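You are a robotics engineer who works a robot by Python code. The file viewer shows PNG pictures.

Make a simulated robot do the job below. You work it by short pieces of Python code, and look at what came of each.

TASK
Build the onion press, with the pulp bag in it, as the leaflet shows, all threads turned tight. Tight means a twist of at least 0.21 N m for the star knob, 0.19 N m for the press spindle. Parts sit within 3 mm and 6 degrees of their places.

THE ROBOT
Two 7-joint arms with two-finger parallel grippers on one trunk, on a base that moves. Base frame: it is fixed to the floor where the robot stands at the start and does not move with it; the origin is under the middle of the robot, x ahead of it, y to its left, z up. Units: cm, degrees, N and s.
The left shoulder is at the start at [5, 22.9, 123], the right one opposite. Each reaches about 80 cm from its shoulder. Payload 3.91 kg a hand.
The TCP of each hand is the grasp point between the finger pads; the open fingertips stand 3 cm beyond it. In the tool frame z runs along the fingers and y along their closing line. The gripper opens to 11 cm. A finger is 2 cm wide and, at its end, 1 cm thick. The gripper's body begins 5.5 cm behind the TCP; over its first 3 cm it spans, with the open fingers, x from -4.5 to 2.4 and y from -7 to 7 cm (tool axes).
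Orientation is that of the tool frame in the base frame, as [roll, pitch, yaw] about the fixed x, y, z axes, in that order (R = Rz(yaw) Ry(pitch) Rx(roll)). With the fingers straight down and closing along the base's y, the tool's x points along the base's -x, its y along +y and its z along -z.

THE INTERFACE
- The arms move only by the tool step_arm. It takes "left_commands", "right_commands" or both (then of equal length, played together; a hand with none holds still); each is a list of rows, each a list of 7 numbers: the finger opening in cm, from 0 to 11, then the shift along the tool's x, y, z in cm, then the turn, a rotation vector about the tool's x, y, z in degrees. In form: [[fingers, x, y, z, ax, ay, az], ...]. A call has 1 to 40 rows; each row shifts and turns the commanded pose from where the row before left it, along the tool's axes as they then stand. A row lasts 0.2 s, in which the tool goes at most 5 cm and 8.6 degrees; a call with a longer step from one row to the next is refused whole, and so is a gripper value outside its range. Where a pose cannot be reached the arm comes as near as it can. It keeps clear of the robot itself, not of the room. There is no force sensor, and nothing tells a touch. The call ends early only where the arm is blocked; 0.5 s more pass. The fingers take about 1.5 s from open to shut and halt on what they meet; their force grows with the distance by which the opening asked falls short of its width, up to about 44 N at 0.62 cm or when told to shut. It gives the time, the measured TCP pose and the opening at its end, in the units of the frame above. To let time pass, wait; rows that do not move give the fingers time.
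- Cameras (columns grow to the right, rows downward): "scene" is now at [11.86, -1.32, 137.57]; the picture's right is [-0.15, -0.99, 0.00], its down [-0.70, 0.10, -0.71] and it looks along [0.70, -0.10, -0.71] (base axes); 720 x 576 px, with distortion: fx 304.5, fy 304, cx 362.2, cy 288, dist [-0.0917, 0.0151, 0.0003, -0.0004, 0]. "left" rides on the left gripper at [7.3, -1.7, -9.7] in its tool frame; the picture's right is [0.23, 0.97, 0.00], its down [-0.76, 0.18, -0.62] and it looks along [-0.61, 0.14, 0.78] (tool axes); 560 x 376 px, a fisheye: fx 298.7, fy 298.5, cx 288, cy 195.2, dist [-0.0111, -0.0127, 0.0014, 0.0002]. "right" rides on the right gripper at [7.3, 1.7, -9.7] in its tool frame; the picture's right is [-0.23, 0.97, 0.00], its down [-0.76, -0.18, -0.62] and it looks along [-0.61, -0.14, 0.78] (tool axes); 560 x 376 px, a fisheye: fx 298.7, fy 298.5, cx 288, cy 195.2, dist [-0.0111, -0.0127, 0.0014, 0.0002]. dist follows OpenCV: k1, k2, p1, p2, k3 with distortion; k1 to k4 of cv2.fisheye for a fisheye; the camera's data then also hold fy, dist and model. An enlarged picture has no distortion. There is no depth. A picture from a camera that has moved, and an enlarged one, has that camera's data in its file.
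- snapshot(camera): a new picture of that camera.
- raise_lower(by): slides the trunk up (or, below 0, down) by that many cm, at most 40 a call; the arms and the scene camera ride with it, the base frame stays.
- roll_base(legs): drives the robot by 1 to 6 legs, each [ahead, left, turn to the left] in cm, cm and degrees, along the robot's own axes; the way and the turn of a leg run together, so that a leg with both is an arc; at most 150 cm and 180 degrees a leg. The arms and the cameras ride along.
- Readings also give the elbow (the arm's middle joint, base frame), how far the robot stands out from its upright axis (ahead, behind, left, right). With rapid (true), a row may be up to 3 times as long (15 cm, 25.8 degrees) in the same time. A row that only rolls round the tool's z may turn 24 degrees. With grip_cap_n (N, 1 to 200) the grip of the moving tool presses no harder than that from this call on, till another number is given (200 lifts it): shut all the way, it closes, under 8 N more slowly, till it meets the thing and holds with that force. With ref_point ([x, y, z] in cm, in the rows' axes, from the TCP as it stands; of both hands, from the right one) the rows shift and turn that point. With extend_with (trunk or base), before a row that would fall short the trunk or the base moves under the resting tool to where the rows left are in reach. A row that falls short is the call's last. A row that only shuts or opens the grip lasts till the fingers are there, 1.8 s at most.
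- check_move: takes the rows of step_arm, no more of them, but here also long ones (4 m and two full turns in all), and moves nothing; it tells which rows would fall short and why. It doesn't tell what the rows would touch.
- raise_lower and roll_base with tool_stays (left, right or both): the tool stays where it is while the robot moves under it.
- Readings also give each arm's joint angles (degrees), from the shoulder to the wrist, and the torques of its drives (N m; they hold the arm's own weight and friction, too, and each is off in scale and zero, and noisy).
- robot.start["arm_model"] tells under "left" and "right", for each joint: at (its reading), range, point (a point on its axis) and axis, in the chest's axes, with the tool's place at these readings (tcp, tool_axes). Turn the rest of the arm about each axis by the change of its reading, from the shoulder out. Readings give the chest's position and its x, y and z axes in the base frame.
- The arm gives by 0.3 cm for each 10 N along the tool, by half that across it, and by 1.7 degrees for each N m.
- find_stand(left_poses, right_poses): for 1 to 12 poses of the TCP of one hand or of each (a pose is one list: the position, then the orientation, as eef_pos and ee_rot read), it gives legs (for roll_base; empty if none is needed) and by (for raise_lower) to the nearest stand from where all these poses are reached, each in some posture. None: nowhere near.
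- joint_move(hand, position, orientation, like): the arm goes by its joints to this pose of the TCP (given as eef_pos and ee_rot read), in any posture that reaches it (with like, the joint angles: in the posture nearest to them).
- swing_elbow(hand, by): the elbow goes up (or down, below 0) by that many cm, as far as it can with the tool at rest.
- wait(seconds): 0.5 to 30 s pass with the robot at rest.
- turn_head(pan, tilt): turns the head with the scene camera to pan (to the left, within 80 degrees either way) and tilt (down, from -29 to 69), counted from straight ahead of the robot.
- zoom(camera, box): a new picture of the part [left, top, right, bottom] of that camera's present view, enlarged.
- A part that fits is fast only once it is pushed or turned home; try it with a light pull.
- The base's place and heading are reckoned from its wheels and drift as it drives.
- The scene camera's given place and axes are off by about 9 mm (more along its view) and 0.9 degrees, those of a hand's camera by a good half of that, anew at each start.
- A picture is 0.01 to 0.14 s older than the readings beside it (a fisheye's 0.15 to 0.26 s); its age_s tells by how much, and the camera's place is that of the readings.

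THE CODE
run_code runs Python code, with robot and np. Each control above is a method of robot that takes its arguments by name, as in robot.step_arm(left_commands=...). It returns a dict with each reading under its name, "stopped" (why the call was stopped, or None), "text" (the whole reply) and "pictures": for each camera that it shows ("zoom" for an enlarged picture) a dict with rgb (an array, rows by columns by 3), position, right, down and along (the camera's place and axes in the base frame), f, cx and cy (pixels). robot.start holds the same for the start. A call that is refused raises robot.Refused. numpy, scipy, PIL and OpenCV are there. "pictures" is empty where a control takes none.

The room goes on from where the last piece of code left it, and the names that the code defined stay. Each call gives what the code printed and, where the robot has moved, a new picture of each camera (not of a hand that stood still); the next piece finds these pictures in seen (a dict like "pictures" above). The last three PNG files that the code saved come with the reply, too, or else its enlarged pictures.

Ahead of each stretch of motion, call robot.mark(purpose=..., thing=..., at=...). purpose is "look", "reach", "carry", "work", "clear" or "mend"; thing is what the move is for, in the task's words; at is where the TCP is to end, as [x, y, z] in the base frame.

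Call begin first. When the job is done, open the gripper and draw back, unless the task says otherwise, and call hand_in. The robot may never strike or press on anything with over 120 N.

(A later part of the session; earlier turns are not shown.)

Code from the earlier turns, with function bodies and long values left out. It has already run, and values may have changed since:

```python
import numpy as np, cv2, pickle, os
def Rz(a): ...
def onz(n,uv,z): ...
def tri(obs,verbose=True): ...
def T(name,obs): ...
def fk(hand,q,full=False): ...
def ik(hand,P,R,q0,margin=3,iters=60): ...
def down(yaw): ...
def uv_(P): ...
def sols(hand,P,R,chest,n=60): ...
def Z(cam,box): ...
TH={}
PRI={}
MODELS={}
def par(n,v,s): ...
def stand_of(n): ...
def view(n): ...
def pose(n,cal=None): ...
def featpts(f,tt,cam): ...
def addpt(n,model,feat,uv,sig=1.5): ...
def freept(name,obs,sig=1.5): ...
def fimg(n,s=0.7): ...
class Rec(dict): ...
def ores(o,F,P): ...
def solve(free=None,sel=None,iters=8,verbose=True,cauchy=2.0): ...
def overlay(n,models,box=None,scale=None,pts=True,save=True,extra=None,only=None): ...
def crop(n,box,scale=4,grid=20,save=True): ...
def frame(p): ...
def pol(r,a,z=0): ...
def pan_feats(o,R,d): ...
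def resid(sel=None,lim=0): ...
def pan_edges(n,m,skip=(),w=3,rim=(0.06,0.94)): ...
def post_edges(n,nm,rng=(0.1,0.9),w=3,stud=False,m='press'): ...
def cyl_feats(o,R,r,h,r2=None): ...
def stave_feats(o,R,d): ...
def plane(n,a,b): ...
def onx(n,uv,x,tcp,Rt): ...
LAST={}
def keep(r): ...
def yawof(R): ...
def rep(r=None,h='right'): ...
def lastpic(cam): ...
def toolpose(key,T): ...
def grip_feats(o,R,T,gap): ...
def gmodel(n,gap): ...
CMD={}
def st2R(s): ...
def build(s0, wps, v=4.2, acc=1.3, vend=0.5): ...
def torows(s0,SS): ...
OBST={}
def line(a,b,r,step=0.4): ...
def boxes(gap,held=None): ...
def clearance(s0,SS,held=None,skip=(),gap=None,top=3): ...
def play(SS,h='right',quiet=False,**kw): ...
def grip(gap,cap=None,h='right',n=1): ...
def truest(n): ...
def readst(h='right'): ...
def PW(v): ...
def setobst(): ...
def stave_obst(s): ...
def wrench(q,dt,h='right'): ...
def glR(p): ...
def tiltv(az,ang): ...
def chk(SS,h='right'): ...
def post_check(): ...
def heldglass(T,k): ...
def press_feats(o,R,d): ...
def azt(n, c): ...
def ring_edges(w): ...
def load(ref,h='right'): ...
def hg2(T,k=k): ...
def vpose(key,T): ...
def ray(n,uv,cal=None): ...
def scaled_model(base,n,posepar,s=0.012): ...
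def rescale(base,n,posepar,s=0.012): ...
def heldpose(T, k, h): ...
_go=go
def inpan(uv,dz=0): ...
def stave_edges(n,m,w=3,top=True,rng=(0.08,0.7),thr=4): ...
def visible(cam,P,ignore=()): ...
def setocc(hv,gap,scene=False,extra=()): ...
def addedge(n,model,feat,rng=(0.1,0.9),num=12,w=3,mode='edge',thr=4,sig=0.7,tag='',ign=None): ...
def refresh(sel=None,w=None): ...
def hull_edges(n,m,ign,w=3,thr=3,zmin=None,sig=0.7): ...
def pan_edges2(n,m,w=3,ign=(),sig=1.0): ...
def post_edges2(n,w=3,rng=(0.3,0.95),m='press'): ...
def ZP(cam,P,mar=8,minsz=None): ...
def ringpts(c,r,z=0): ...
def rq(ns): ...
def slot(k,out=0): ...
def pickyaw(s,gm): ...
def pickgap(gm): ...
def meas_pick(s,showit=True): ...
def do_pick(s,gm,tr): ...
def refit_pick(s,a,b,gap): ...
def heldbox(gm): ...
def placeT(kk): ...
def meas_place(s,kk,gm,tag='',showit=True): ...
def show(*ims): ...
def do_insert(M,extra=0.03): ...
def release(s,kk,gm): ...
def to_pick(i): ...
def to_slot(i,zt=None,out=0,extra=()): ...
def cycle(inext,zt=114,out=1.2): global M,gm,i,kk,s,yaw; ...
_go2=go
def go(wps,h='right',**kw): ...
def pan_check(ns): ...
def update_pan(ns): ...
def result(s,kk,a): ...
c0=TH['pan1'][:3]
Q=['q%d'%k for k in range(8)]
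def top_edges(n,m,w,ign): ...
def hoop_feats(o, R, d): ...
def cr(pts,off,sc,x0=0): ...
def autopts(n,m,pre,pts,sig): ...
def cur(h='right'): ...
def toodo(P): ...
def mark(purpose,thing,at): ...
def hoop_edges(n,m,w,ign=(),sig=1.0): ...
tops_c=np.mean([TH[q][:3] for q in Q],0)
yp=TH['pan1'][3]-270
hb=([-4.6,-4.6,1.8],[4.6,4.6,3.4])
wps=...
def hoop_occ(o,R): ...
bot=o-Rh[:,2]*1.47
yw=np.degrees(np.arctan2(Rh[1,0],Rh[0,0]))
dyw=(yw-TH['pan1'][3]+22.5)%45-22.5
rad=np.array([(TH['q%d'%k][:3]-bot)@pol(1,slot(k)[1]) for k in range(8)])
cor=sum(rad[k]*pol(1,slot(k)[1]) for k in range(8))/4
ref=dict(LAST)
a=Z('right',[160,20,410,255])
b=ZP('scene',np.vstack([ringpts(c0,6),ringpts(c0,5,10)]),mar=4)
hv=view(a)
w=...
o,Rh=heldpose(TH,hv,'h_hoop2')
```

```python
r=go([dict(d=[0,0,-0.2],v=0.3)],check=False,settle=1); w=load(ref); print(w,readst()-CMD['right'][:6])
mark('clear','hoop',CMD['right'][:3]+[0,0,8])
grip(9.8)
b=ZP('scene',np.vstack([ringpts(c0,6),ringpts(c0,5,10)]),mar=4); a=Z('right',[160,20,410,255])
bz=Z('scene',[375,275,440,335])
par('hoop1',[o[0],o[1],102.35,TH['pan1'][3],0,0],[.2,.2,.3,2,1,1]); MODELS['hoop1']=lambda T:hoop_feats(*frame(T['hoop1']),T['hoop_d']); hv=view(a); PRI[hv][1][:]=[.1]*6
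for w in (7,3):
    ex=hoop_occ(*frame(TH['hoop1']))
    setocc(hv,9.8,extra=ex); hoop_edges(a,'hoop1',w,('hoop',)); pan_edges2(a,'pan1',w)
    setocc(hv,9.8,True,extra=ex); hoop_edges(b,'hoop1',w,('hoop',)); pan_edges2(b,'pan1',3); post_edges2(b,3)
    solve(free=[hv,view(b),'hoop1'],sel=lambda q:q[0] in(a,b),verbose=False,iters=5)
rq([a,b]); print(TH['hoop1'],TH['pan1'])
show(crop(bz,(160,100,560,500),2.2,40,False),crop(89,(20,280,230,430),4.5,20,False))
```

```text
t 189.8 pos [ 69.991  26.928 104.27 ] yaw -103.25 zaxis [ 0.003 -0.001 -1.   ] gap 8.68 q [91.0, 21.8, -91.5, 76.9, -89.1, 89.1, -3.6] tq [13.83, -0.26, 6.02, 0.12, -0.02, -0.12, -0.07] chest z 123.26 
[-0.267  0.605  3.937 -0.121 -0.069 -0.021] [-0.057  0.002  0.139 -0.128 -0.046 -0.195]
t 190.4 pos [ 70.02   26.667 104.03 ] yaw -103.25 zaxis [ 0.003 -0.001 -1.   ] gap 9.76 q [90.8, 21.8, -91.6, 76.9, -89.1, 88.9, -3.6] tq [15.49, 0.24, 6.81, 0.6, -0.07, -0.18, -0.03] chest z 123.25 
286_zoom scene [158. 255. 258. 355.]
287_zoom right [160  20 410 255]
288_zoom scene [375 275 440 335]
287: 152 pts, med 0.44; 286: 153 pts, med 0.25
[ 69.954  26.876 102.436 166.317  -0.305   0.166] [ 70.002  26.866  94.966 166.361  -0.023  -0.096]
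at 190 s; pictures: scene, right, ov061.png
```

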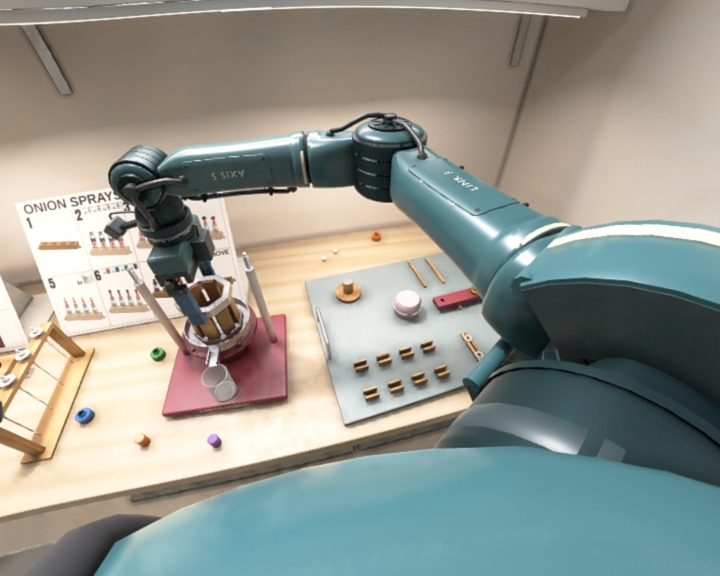

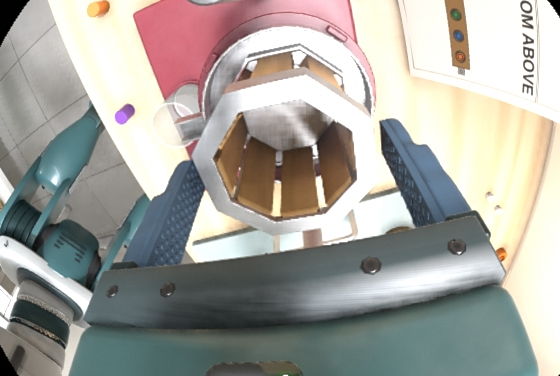

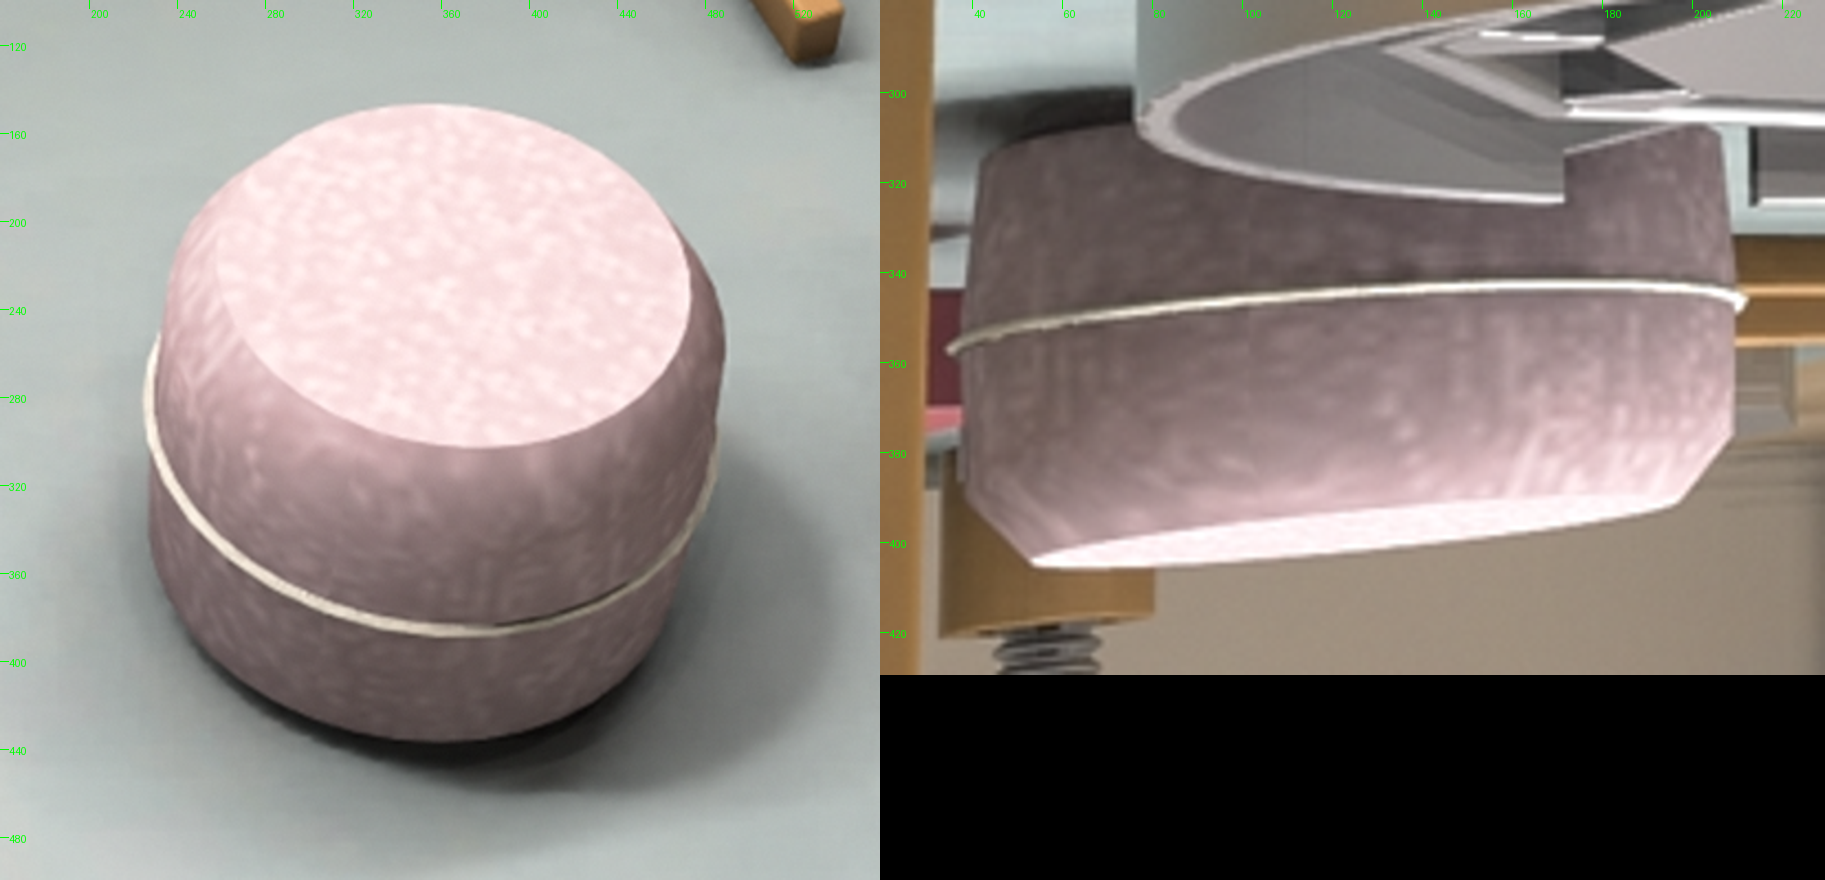

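```python
def bag_feats(o,R,d):  # origin: top middle; d: top radius, radius, shoulder depth, height, foot radius
    z=R[:,2]; A=o-z*d[3]; Bb=o-z*d[2]
    return {'top':('circ',o,R,d[0]),'tc':('pt',o),'sh':('circ',Bb,R,d[1]),'bot':('circ',A,R,d[4]),'sa':('sil',A,Bb,d[4],1,d[1]),'sb':('sil',A,Bb,d[4],-1,d[1])}
par('bag0',[64.1,-10.6,90.6],1); par('bag_d',[2.2,2.7,0.7,4.3,2.65],.5); MODELS['bag0']=lambda T:bag_feats(T['bag0'],np.eye(3),T['bag_d'])
for n,uv in [(288,(366,225)),(43,(542,170)),(57,(410,486)),(89,(125,397.5)),(55,(450,266))]: addpt(n,'bag0','tc',uv,2)
solve(free=['bag0'],sel=lambda q:q[1]=='bag0',verbose=False)
def azt0(n,c):
    v=pose(n)[0]-c; return np.arctan2(v[1],v[0])/2/np.pi
for w in (8,4,3):
    for n in (288,43,57,89):
        t=azt0(n,TH['bag0']); addedge(n,'bag0','top',(0,.96),24,w,'edge',4)
        for s_ in('sa','sb'): addedge(n,'bag0',s_,[(0.15,0.4),(0.7,0.95)],4,w,'edge',3)
        if n!=89: addedge(n,'bag0','bot',(t-.15,t+.15),10,w,'edge',4)
    solve(free=['bag0','bag_d'],sel=lambda q:q[1]=='bag0',verbose=w==3)
def foll_feats(o,R,d):  # origin: top of stem; d: stem radius, stem length, disc radius, disc thickness
    z=R[:,2]; A=o-z*d[1]; Bb=A-z*d[3]
    return {'top':('circ',o,R,d[0]),'tc':('pt',o),'sa':('sil',A,o,d[0],1),'sb':('sil',A,o,d[0],-1),'root':('circ',A,R,d[0]),'dt':('circ',A,R,d[2]),'db':('circ',Bb,R,d[2]),'da':('sil',Bb,A,d[2],1),'dc':('sil',Bb,A,d[2],-1)}
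par('foll0',TH['p_foll'],.3); par('foll_d',[1.1,3.3,2.85,1.2],.5); MODELS['foll0']=lambda T:foll_feats(T['foll0'],np.eye(3),T['foll_d'])
for w in (8,4,3):
    for n in (43,44,56,35,57):
        t=azt0(n,TH['foll0']); addedge(n,'foll0','top',(0,.96),20,w,'edge',4)
        for s_ in('sa','sb'): addedge(n,'foll0',s_,(0.2,0.9),6,w,'edge',3)
        addedge(n,'foll0','dt',[(t+.2,t+.38),(t-.38,t-.2)],8,w,'wood',2)
        if n in(56,57,44): addedge(n,'foll0','db',(t-.15,t+.15),10,w,'wood',2)
    solve(free=['foll0','foll_d'],sel=lambda q:q[1]=='foll0',verbose=w==3)
show(overlay(288,['bag0'],box=(200,120,520,470),scale=2,save=False),overlay(89,['bag0'],box=(20,280,230,430),scale=3,save=False),overlay(56,['foll0'],box=(160,70,340,260),scale=3.3,save=False))
```

```text
n 179 median |res| px 0.28
  bag0 [ 64.005 -10.712  90.666] +- [0.01 0.01 0.01]
  bag_d [2.409 2.884 0.707 4.147 2.782] +- [0.01 0.02 0.5  0.02 0.01]
n 244 median |res| px 0.51
  foll0 [74.326 -0.866 90.844] +- [0.01 0.   0.01]
  foll_d [1.184 3.477 3.026 0.986] +- [0.   0.02 0.01 0.03]
at 190 s; pictures: ov062.png
```

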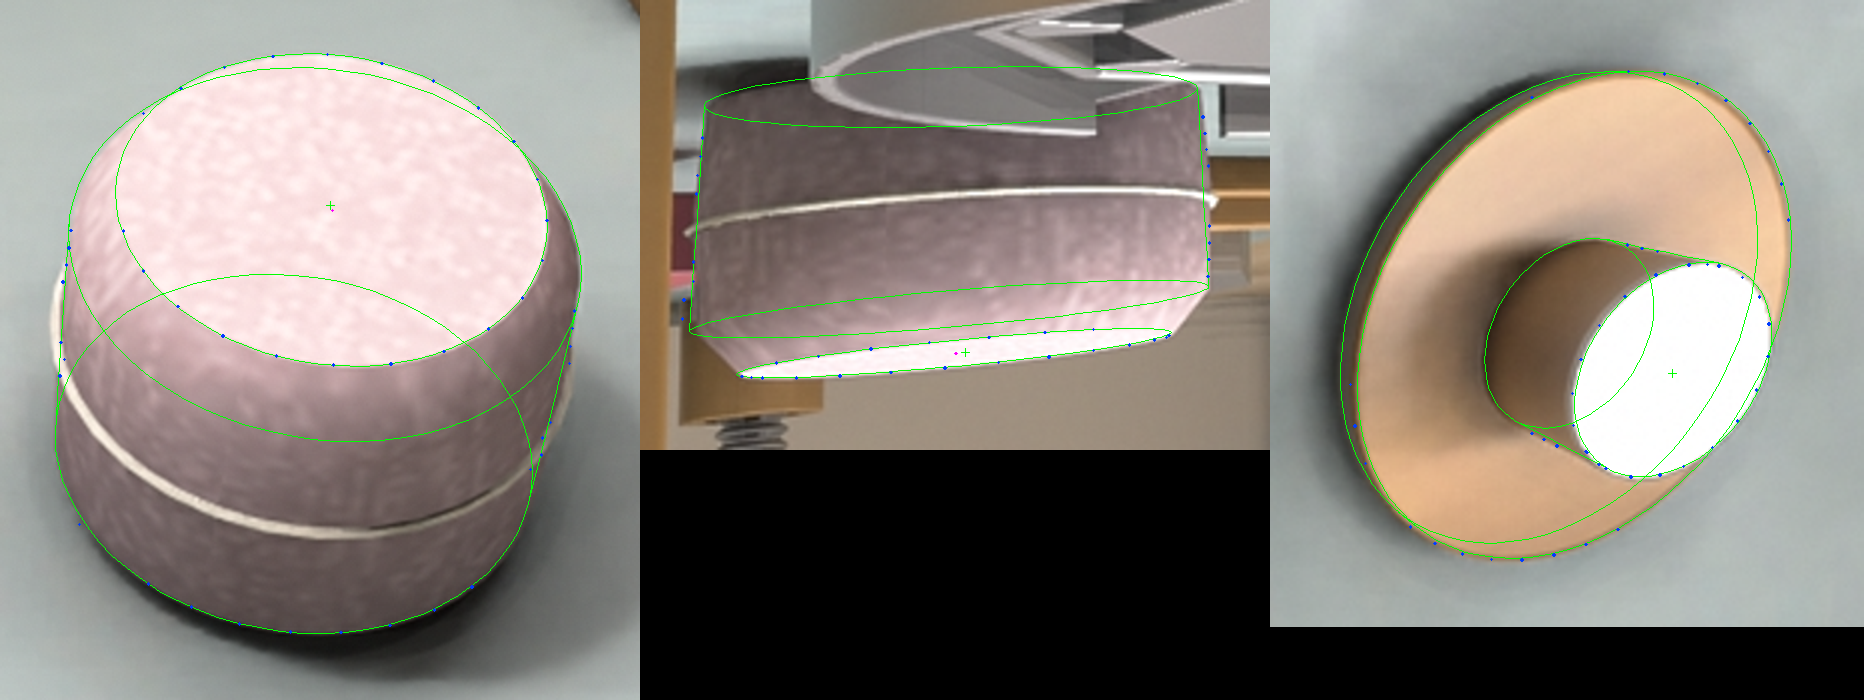

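```python
OBST['hoop']=np.array([[*(TH['hoop1'][:3]+Rz(TH['hoop1'][3]+45*k)@[x,y,z]),0.15] for k in range(8) for x,z in((4.2,-0.15),(4.2,-1.3),(3.5,-0.15)) for y in np.linspace(-1,1,7)*x*0.414])
bg=TH['bag0'].copy(); OBST.pop('bag')
mark('reach','pulp bag',bg+[0,0,1.6])
wps=[dict(d=[0,0,2.2],b=0.6,v=1.2),dict(d=[0,0,4],b=3,v=2.5),dict(p=PW([-4,-4,28]),b=3),dict(p=[63,8,113],gap=7.6,b=7),dict(p=bg+[0,0,12],yaw=-103.6,b=3.5),dict(p=bg+[0,0,4.3],v=1.5)]
r=go(wps,minc=0.3,v=4)
a=ZP('right',ringpts(bg,4),mar=10); b=ZP('scene',ringpts(bg,4),mar=10,minsz=70); hv=view(a); PRI[hv][1][:]=[.1]*6
g=gmodel(a,r['right_finger_gap'])
for w in(12,5,3):
    setocc(hv,7.6); addedge(a,'bag0','top',(0,.96),30,w,'edge',3,ign=()); t=azt0(a,bg); addedge(a,'bag0','sh',(t+.25,t+.75),16,w,'edge',3,2,ign=())
    setocc(hv,7.6,True); addedge(b,'bag0','top',(0,.96),24,3,'edge',4,ign=())
    solve(free=[hv,view(b),'bag0'],sel=lambda q:q[1]=='bag0',verbose=False,iters=5)
tr=truest(a); rq([a,b]); print(TH['bag0'],tr,CMD['right'],TH[hv])
show(overlay(a,['bag0',g],save=False,scale=1.3),overlay(b,['bag0',g],save=False,scale=1.2))
```

```text
rows 23 clearance [(('hoop', 'tip-'), (0.46, 0.0)), (('hoop', 'tip+'), (0.62, 0.0)), (('q4', 'tip+'), (0.76, 0.5))]
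t 195.5 pos [ 64.012 -10.767  94.9  ] yaw -103.75 zaxis [ 0.     0.002 -1.   ] gap 7.61 q [75.7, 86.1, -92.7, 110.5, -97.1, 74.4, -32.7] tq [6.71, 2.67, 6.77, 1.34, 0.01, -0.15, -0.04] chest z 123.25 
292_zoom right [205.  63. 366. 208.]
293_zoom scene [373. 264. 443. 334.]
292: 41 pts, med 0.25; 293: 12 pts, med 0.36
[ 64.004 -10.696  90.678] [  64.037  -10.804   94.92  -103.68     0.106   -0.054] [  64.005  -10.712   94.966 -103.6      0.       0.       7.6  ] [ 0.118 -0.061  0.006 -0.02  -0.031  0.018]
at 196 s; pictures: scene, right, ov063.png
```

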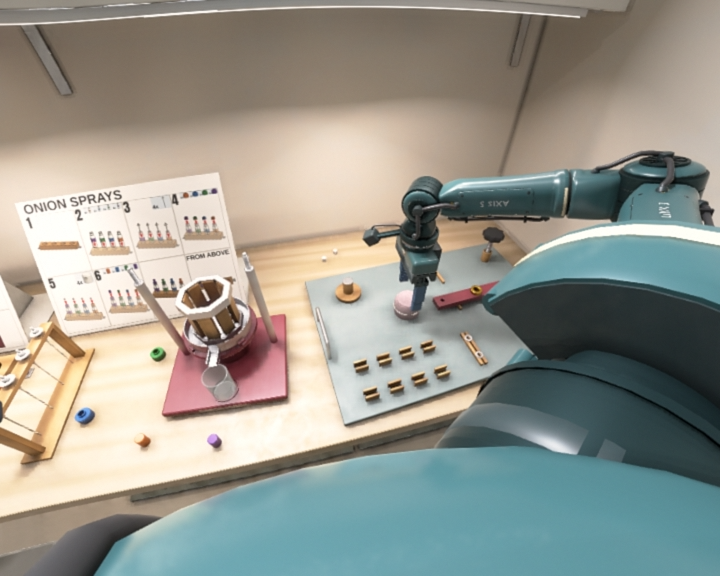

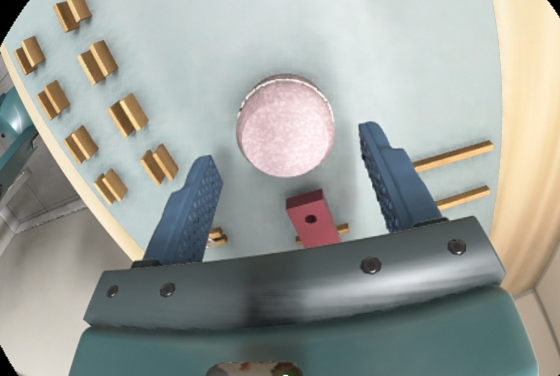

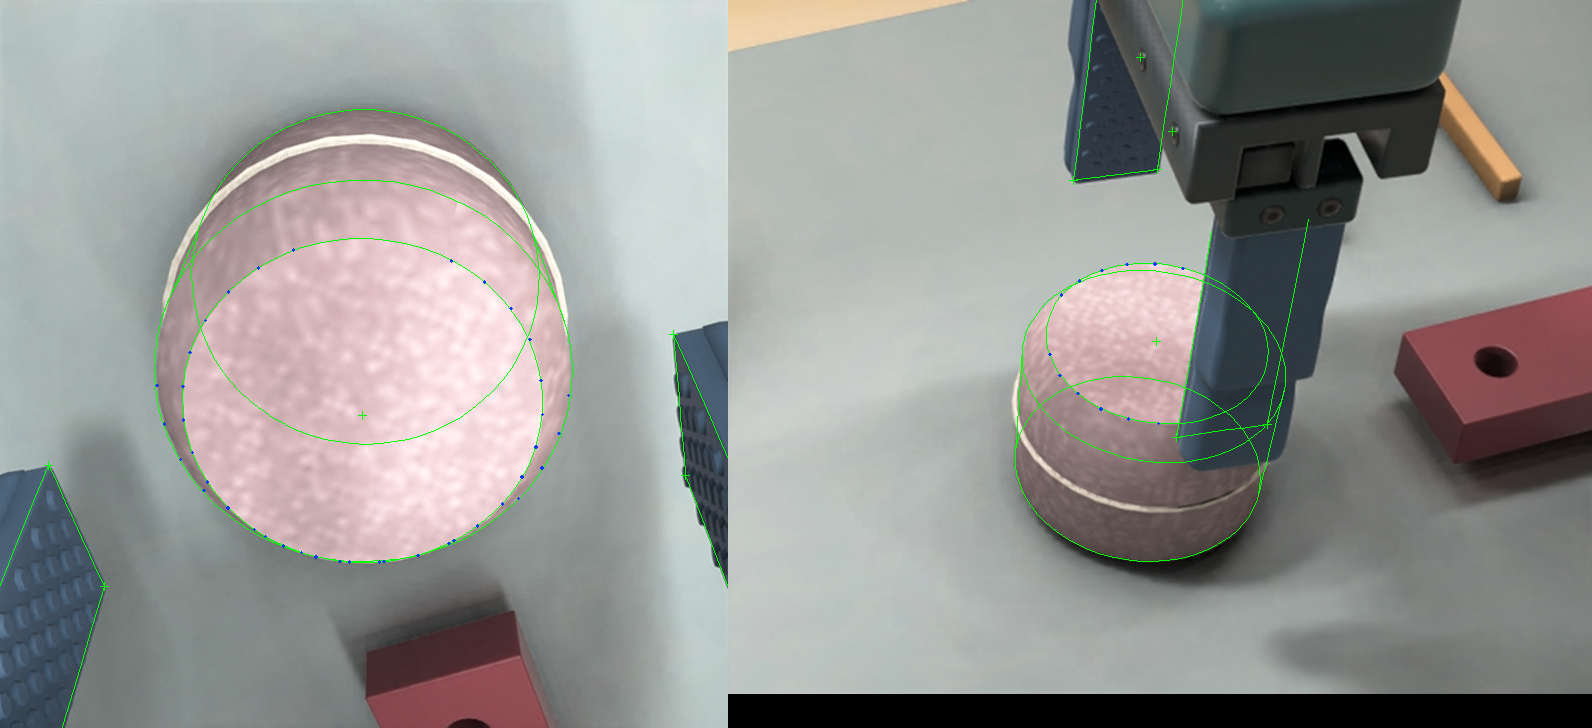

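```python
spz=Z('scene',[465,215,520,270]); bz2=Z('scene',[425,270,505,325]); wz=Z('scene',[445,320,505,375])
bg=TH['bag0'].copy(); ref=dict(LAST); d=bg+[0,0,1.5]-tr[:3]
go([dict(d=[d[0],d[1],-1.0],b=0.3,v=0.9),dict(d=[0,0,d[2]+1.0],v=0.9)],check=False,settle=0)
w=load(ref); print(w); assert abs(w[2])<5
r=grip(0,cap=18); assert 4<r['right_finger_gap']<6.1
hc=(TH['hoop1'][:3]+np.r_[TH['pan1'][:2],102.44])/2
mark('carry','pulp bag',np.r_[hc[:2],105.6])
hb=([-2.9,-2.9,1.5],[2.9,2.9,5.95])
wps=[dict(d=[0,0,4],b=2,v=1.5),dict(p=[62,2,112],b=7),dict(p=PW([-5,-6,29]),b=4),dict(p=np.r_[hc[:2],115],b=3),dict(p=np.r_[hc[:2],102.44+0.6+5.9],v=1.2)]
r=go(wps,held=hb,hgap=5.7,minc=0.4,v=4)
a=Z('right',[170,20,400,240]); b=ZP('scene',np.vstack([ringpts(c0,6),ringpts(c0,4,13)]),mar=4); hv=view(a); PRI[hv][1][:]=[.1]*6
par('h_bag',[0,0,1.5,0,0,0],[.1,.03,.1,0,1,1]); MODELS['hb']=lambda T,hv=hv:bag_feats(*heldpose(T,hv,'h_bag'),T['bag_d']); gp=r['right_finger_gap']+0.1
for w in(8,4,3):
    o,Rb=heldpose(TH,hv,'h_bag'); ex=hoop_occ(*frame(TH['hoop1']))+[('bag',o,Rb@Rz(a_),[-2.75,-1.2,-4.4],[2.75,1.2,-0.3]) for a_ in(0,45,90,135)]
    setocc(hv,gp,extra=ex); addedge(a,'hb','top',(0,.96),30,w,'edge',3,ign=('bag',)); hoop_edges(a,'hoop1',w,('hoop',)); pan_edges2(a,'pan1',w)
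    setocc(hv,gp,True,extra=ex); addedge(b,'hb','top',(0,.96),24,w,'edge',4,ign=('bag',)); t=azt0(b,o)-np.arctan2(Rb[1,0],Rb[0,0])/2/np.pi; addedge(b,'hb','bot',(t-.2,t+.2),14,w,'edge',4,ign=('bag',)); hoop_edges(b,'hoop1',3,('hoop',)); pan_edges2(b,'pan1',3); post_edges2(b,3)
    solve(free=[hv,view(b),'h_bag'],sel=lambda q:q[0] in(a,b),verbose=False,iters=5)
o,Rb=heldpose(TH,hv,'h_bag'); tr=truest(a); rq([a,b]); print(TH['h_bag'],o,Rb[:,2],hc,tr,CMD['right'])
show(overlay(a,['hb','hoop1'],save=False,scale=1.4,only=lambda q:q[1]!='c'),overlay(b,['hb','hoop1'],save=False,scale=1.3,only=lambda q:q[1]!='c'))
```

```text
295_zoom scene [465 215 520 270]
296_zoom scene [425 270 505 325]
297_zoom scene [445 320 505 375]
t 196.7 pos [ 63.983 -10.657  92.29 ] yaw -103.75 zaxis [ 0.     0.002 -1.   ] gap 7.61 q [72.8, 84.4, -94.3, 108.7, -98.9, 70.2, -32.3] tq [6.31, 2.5, 6.41, 1.2, -0.05, -0.22, -0.03] chest z 123.25 
[-0.479  0.026  1.763  0.025  0.003  0.01 ]
t 198.0 pos [ 64.063 -10.697  92.29 ] yaw -103.75 zaxis [ 0.     0.002 -1.   ] gap 5.58 q [72.7, 84.5, -94.2, 108.9, -98.9, 70.2, -32.2] tq [6.49, 2.42, 6.64, 0.96, 0.05, -0.1, -0.09] chest z 123.25 
rows 22 clearance [(('hoop', 'held'), (0.55, 22.0)), (('postR', 'held'), (0.73, 14.5)), (('q5', 'held'), (0.74, 22.0))]
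t 203.1 pos [ 70.131  26.867 108.78 ] yaw -103.65 zaxis [-0.002 -0.001 -1.   ] gap 5.59 q [93.9, 21.6, -88.1, 76.3, -87.2, 94.2, -3.4] tq [15.68, -0.03, 7.19, 0.46, -0.08, -0.19, 0.0] chest z 123.49 
302_zoom right [170  20 400 240]
303_zoom scene [157. 249. 257. 352.]
302: 118 pts, med 0.24; 303: 196 pts, med 0.23
[ 0.059  0.     1.528  0.    -0.459  0.215] [ 69.972  26.925 107.376] [ 0.006 -0.003  1.   ] [ 69.978  26.871 102.438] [  69.956   26.871  108.904 -103.662   -0.167   -0.075] [  69.978   26.871  108.94  -103.6      0.       0.       0.   ]
at 203 s; pictures: scene, right, ov064.png
```

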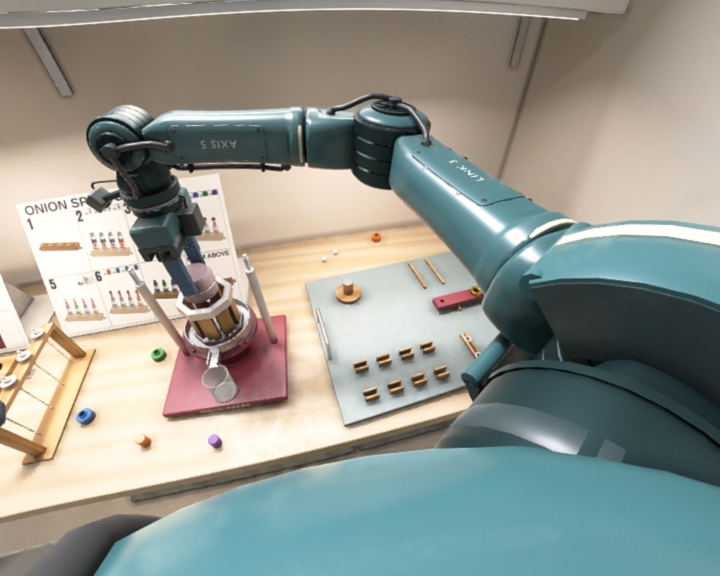

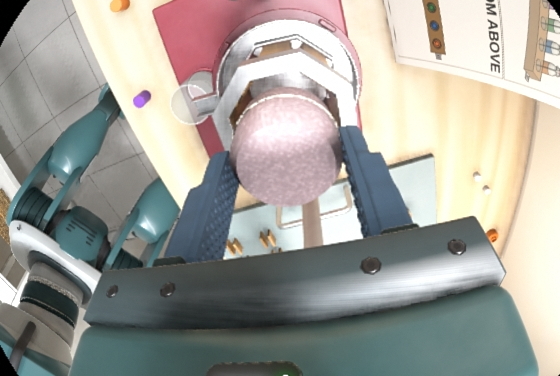

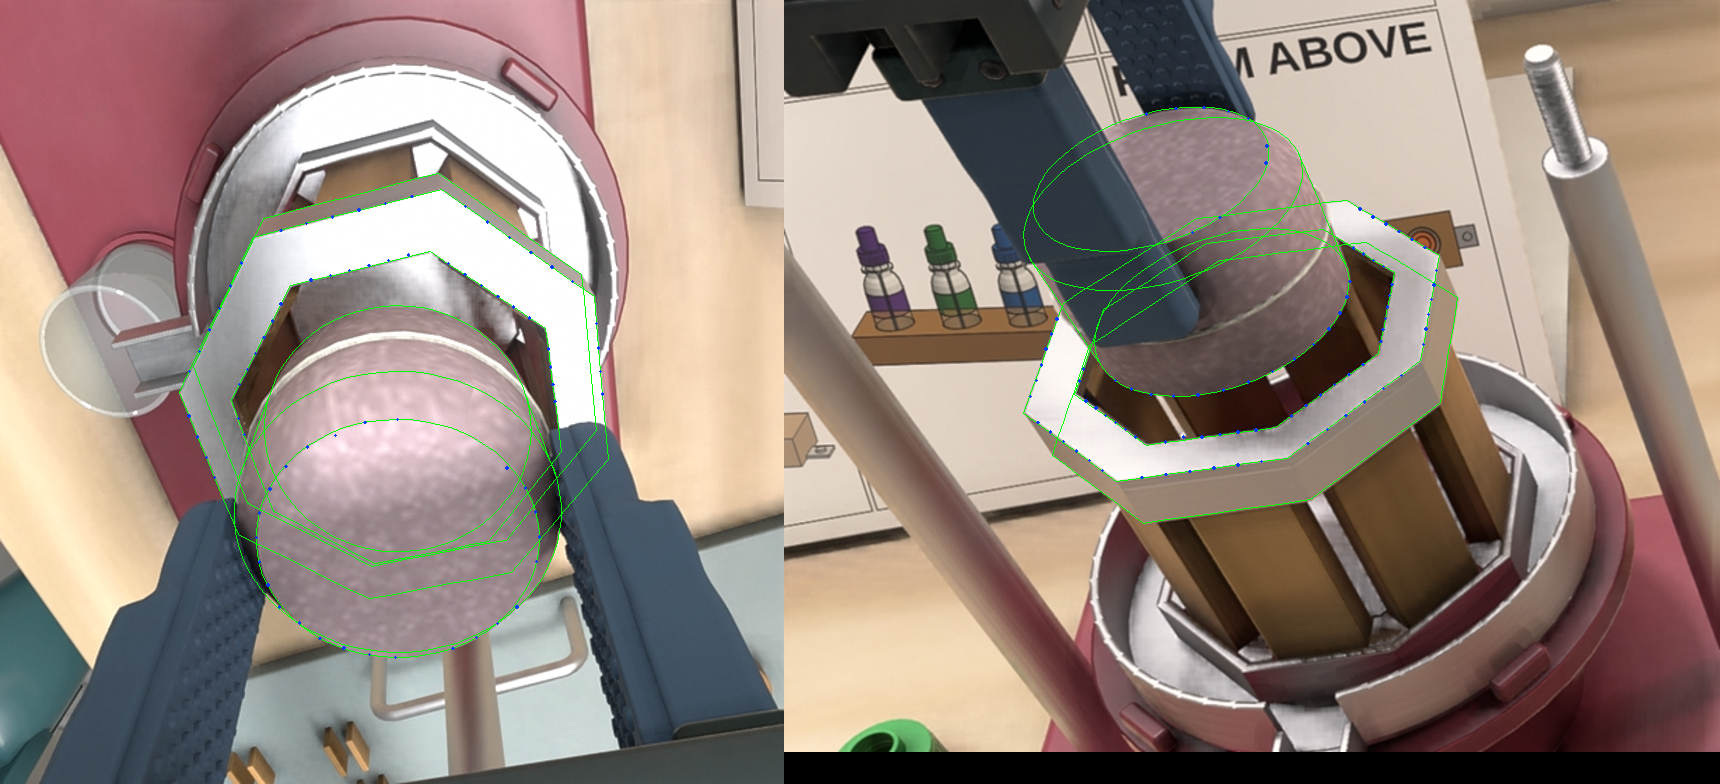

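```python
ref=dict(LAST); bot=o-Rb[:,2]*2.2; d=np.r_[TH['pan1'][:2]*0.5+hc[:2]*0.5-bot[:2],105.66-tr[2]]; print(d)
go([dict(d=[d[0],d[1],-0.4],b=0.15,v=0.6),dict(d=[0,0,d[2]+0.4],v=0.7)],check=False,settle=2)
w=load(ref); print(w); assert abs(w[2])<6
mark('clear','pulp bag',CMD['right'][:3]+[0,0,6])
r=grip(6.6,n=2)
a=Z('right',[190,40,380,230]); b=ZP('scene',np.vstack([ringpts(c0,6),ringpts(c0,4,10)]),mar=4)
par('bag1',[*TH['pan1'][:2],99.42],[.3,.3,.2]); MODELS['bag1']=lambda T:bag_feats(T['bag1'],np.eye(3),T['bag_d'])
show(overlay(a,['bag1'],save=False,scale=1.5,only=lambda q:q in('top','tc')),overlay(b,['bag1'],save=False,scale=1.3,only=lambda q:q in('top','tc')))
```

```text
[ 0.031 -0.062 -3.244]
t 204.6 pos [ 70.03   26.727 105.7  ] yaw -103.65 zaxis [-0.002 -0.001 -1.   ] gap 5.59 q [91.0, 22.0, -89.5, 76.8, -89.3, 91.2, -3.4] tq [16.04, 0.09, 7.27, 0.51, 0.01, -0.11, -0.05] chest z 123.49 
[ 0.379  0.454 -0.847 -0.006 -0.028 -0.049]
t 205.4 pos [ 70.04   26.717 105.71 ] yaw -103.65 zaxis [-0.002 -0.001 -1.   ] gap 6.57 q [91.0, 22.0, -89.5, 76.8, -89.3, 91.2, -3.4] tq [15.09, -0.47, 6.84, 0.4, 0.01, -0.13, -0.05] chest z 123.49 
307_zoom right [190  40 380 230]
308_zoom scene [161. 258. 261. 358.]
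at 205 s; pictures: scene, right, ov065.png
```

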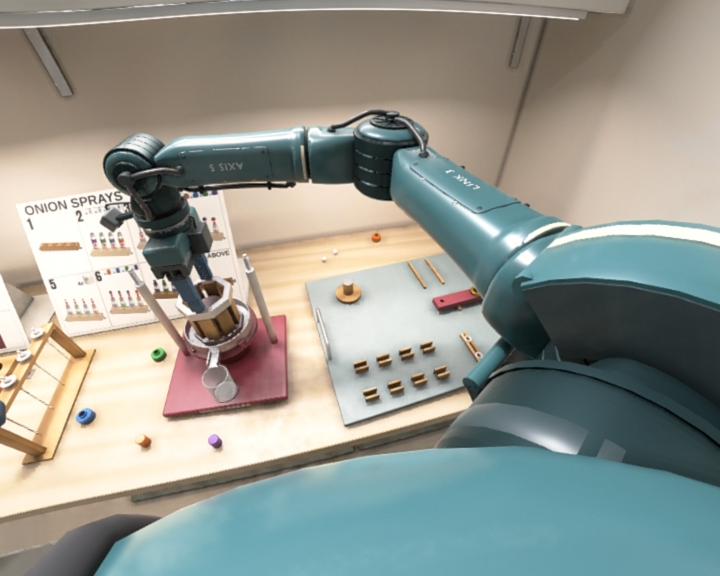

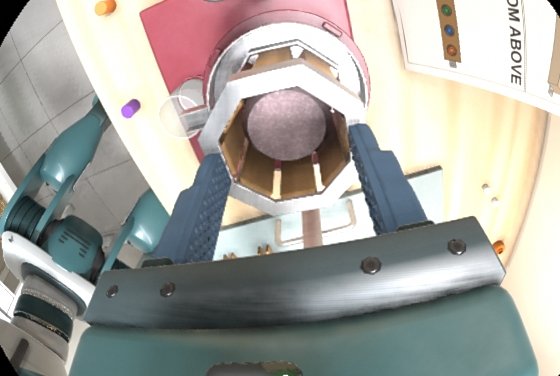

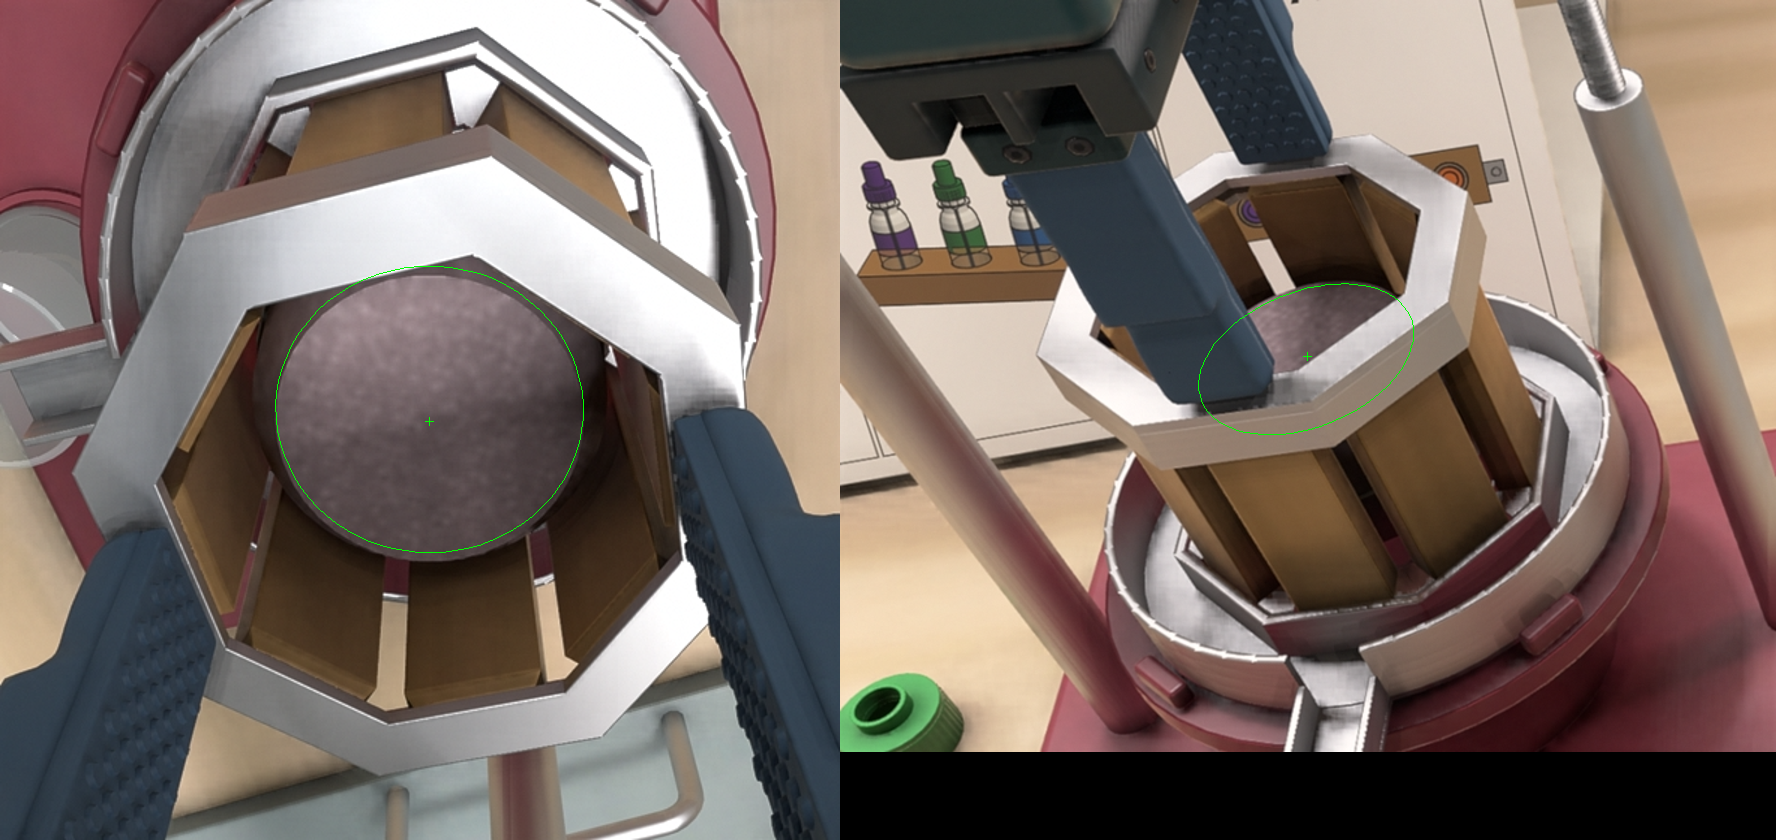

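```python
hv=view(a); PRI[hv][1][:]=[.1]*6
for w in(8,4,3):
    ex=hoop_occ(*frame(TH['hoop1']))
    setocc(hv,6.6,extra=ex); addedge(a,'bag1','top',(0,.96),30,w,'edge',1.5,ign=()); hoop_edges(a,'hoop1',w,('hoop',)); pan_edges2(a,'pan1',w)
    setocc(hv,6.6,True,extra=ex); addedge(b,'bag1','top',(0,.96),40,w,'edge',2,ign=()); hoop_edges(b,'hoop1',3,('hoop',)); pan_edges2(b,'pan1',3); post_edges2(b,3)
    solve(free=[hv,view(b),'bag1'],sel=lambda q:q[0] in(a,b),verbose=False,iters=5)
rq([a,b]); print('bag',TH['bag1'],TH['press'])
fo=TH['foll0'].copy(); OBST.pop('foll'); OBST.pop('folld')
mark('reach','follower',fo+[0,0,1.4])
wps=[dict(d=[0,0,3],b=1.5,v=2),dict(p=PW([-3,-2,29]),b=3),dict(p=[67,11,115],gap=4.2,b=5),dict(p=fo+[0,0,13],b=4),dict(p=fo+[0,0,4.3],v=1.5)]
SS=go(wps,dry=True,skip=('hoop','q0','q4','q1','q3','q5','q7'))
r=go(wps,minc=0.1,v=4)
a=ZP('right',ringpts(fo,3.5,-2),mar=10); b=ZP('scene',ringpts(fo,4,-2),mar=10,minsz=70); hv=view(a); PRI[hv][1][:]=[.1]*6
g=gmodel(a,r['right_finger_gap'])
for w in(12,5,3):
    setocc(hv,4.2); addedge(a,'foll0','top',(0,.96),24,w,'edge',3,ign=()); t=azt0(a,fo); addedge(a,'foll0','dt',[(t+.2,t+.38),(t-.38,t-.2)],8,w,'wood',2,ign=()); addedge(a,'foll0','db',(t-.15,t+.15),10,w,'wood',2,ign=())
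    setocc(hv,4.2,True); t=azt0(b,fo); addedge(b,'foll0','top',(0,.96),24,3,'edge',4,ign=()); addedge(b,'foll0','db',(t-.15,t+.15),10,3,'wood',2,ign=())
    solve(free=[hv,view(b),'foll0','foll_d'],sel=lambda q:q[1]=='foll0',verbose=False,iters=5)
tr=truest(a); rq([a,b]); print(TH['foll0'],TH['foll_d'],tr,CMD['right'],TH[hv])
show(overlay(a,['foll0',g],save=False,scale=1.3),overlay(b,['foll0',g],save=False,scale=1.2))
```

```text
307: 128 pts, med 0.51; 308: 172 pts, med 0.23
bag [69.993 26.828 99.538] [ 69.977  26.906  86.794 -13.53 ]
rows 20 clearance [(('q2', 'tip-'), (3.27, 0.0)), (('q6', 'tip+'), (3.3, 0.0)), (('postR', 'tip+'), (3.31, 7.25))]
rows 21 clearance [(('hoop', 'tip+'), (0.26, 0.0)), (('hoop', 'tip-'), (0.26, 0.0)), (('q0', 'tip-'), (0.5, 0.0))]
t 210.1 pos [74.278 -0.974 95.23 ] yaw -103.55 zaxis [-0.004 -0.003 -1.   ] gap 4.2 q [81.1, 60.2, -93.7, 87.3, -93.9, 78.6, -30.7] tq [11.27, 1.02, 6.98, 0.57, 0.0, -0.23, -0.1] chest z 123.2 
312_zoom right [221.  60. 353. 181.]
313_zoom scene [313. 253. 383. 323.]
312: 48 pts, med 0.17; 313: 14 pts, med 0.42
[74.325 -0.865 90.847] [1.183 3.481 3.03  0.976] [  74.336   -0.958   95.115 -103.478   -0.131    0.15 ] [  74.326   -0.866   95.144 -103.6      0.       0.       4.2  ] [ 0.103  0.004 -0.129  0.009 -0.022  0.012]
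at 210 s; pictures: scene, right, ov066.png
```

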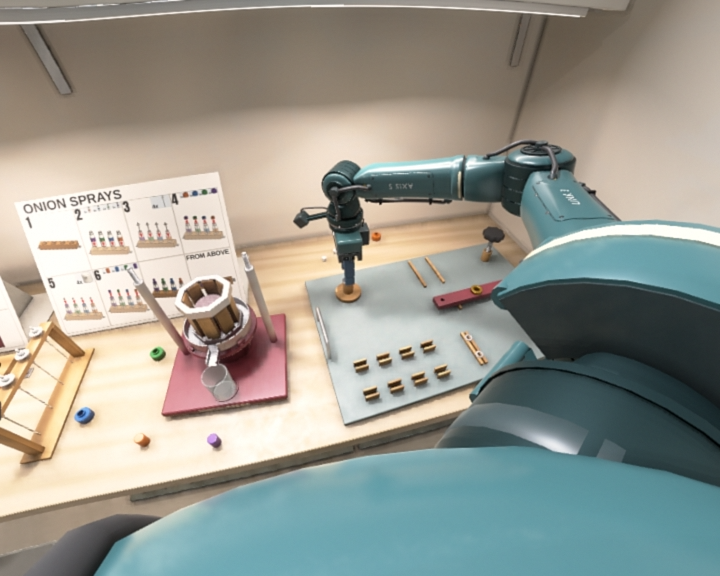

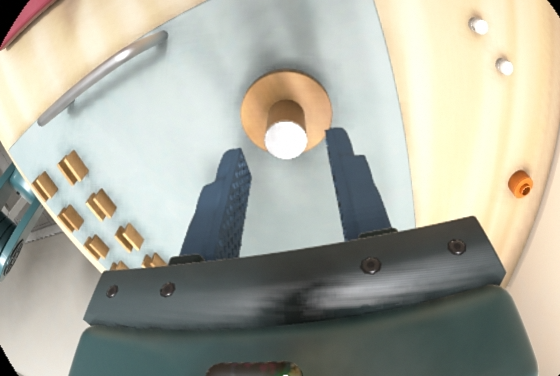

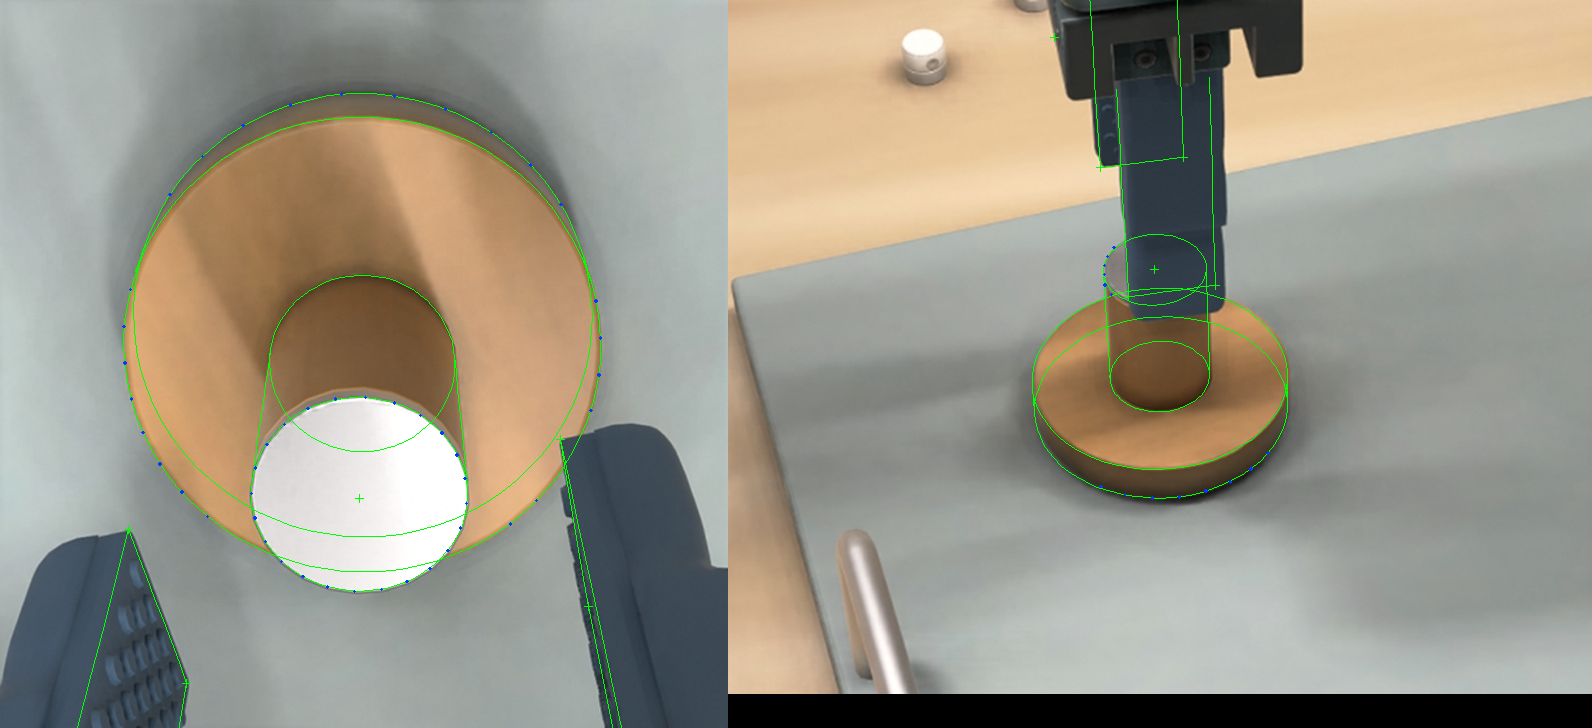

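```python
import inspect
r=robot.snapshot(camera='right'); r2=robot.snapshot(camera='scene')
from PIL import Image
Image.fromarray(r['pictures']['right']['rgb']).resize((1120,752)).save('a.png')
Image.fromarray(r2['pictures']['scene']['rgb']).resize((1440,1152)).save('b.png')
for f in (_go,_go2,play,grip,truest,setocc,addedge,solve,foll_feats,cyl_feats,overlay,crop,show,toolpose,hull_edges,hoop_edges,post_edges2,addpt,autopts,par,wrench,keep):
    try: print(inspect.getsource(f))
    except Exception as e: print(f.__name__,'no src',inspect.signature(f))
```

```text
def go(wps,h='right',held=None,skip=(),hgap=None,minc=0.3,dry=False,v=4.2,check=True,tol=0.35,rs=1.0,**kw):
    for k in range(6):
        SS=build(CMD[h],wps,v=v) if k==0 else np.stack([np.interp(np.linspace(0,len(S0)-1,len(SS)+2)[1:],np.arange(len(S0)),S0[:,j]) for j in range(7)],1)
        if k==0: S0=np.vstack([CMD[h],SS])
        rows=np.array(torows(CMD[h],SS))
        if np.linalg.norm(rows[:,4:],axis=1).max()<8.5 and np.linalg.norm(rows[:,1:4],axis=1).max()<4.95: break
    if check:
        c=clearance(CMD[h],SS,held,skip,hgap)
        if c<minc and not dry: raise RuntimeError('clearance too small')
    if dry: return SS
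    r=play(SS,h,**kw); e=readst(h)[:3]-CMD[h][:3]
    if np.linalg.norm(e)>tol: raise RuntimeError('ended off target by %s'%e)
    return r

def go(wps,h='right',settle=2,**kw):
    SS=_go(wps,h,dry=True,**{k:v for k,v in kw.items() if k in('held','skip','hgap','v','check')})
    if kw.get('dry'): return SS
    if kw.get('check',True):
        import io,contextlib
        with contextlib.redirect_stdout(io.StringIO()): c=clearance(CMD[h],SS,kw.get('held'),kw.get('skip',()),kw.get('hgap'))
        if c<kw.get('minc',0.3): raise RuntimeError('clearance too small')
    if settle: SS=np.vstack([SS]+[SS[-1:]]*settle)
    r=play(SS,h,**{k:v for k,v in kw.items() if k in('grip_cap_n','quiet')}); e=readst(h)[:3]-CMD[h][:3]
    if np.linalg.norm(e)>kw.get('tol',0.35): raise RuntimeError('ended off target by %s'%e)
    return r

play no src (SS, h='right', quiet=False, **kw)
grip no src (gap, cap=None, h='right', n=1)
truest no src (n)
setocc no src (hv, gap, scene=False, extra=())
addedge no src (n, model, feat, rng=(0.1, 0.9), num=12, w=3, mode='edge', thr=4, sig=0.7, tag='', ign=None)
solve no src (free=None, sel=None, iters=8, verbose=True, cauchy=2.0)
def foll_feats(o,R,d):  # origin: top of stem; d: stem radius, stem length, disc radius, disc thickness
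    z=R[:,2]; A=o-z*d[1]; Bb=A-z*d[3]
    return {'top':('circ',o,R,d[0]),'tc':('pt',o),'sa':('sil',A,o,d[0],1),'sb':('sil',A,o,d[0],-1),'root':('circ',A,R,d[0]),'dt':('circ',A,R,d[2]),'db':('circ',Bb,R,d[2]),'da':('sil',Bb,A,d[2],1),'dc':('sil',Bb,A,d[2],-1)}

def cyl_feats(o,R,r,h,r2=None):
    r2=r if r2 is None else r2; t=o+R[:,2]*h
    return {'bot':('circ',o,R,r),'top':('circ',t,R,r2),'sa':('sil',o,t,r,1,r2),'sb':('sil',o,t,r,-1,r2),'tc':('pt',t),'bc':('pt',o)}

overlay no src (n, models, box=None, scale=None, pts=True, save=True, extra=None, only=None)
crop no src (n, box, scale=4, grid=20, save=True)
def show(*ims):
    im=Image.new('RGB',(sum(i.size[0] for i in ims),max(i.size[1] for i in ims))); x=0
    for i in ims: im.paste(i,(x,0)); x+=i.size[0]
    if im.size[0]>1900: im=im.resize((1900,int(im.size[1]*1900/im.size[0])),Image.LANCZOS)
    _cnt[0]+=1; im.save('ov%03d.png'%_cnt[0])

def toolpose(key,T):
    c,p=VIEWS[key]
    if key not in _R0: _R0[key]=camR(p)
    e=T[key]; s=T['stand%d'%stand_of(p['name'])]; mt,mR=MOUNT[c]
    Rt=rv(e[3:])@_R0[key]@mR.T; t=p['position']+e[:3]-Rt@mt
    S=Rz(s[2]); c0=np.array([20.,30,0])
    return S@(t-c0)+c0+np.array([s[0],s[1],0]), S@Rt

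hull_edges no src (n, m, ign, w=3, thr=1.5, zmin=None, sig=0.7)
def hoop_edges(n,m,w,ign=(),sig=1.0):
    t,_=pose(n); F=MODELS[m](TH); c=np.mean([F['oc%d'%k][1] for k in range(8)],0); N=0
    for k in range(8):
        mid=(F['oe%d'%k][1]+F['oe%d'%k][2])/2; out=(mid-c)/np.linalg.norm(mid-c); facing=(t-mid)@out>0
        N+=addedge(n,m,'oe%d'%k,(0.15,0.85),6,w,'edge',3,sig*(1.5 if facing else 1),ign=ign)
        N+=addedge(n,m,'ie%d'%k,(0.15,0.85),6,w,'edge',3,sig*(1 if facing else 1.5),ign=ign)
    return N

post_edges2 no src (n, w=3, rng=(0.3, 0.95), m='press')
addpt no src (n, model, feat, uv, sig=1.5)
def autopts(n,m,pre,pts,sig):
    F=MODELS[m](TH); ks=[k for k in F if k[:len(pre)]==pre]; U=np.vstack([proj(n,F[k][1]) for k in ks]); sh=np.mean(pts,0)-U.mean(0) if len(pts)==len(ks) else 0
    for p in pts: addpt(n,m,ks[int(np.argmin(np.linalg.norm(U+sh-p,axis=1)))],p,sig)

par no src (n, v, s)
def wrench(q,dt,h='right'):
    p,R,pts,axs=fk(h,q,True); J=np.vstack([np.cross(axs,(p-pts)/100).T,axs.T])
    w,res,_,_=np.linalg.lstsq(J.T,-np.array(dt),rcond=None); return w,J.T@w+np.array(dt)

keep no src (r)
at 210 s; pictures: a.png, b.png
```

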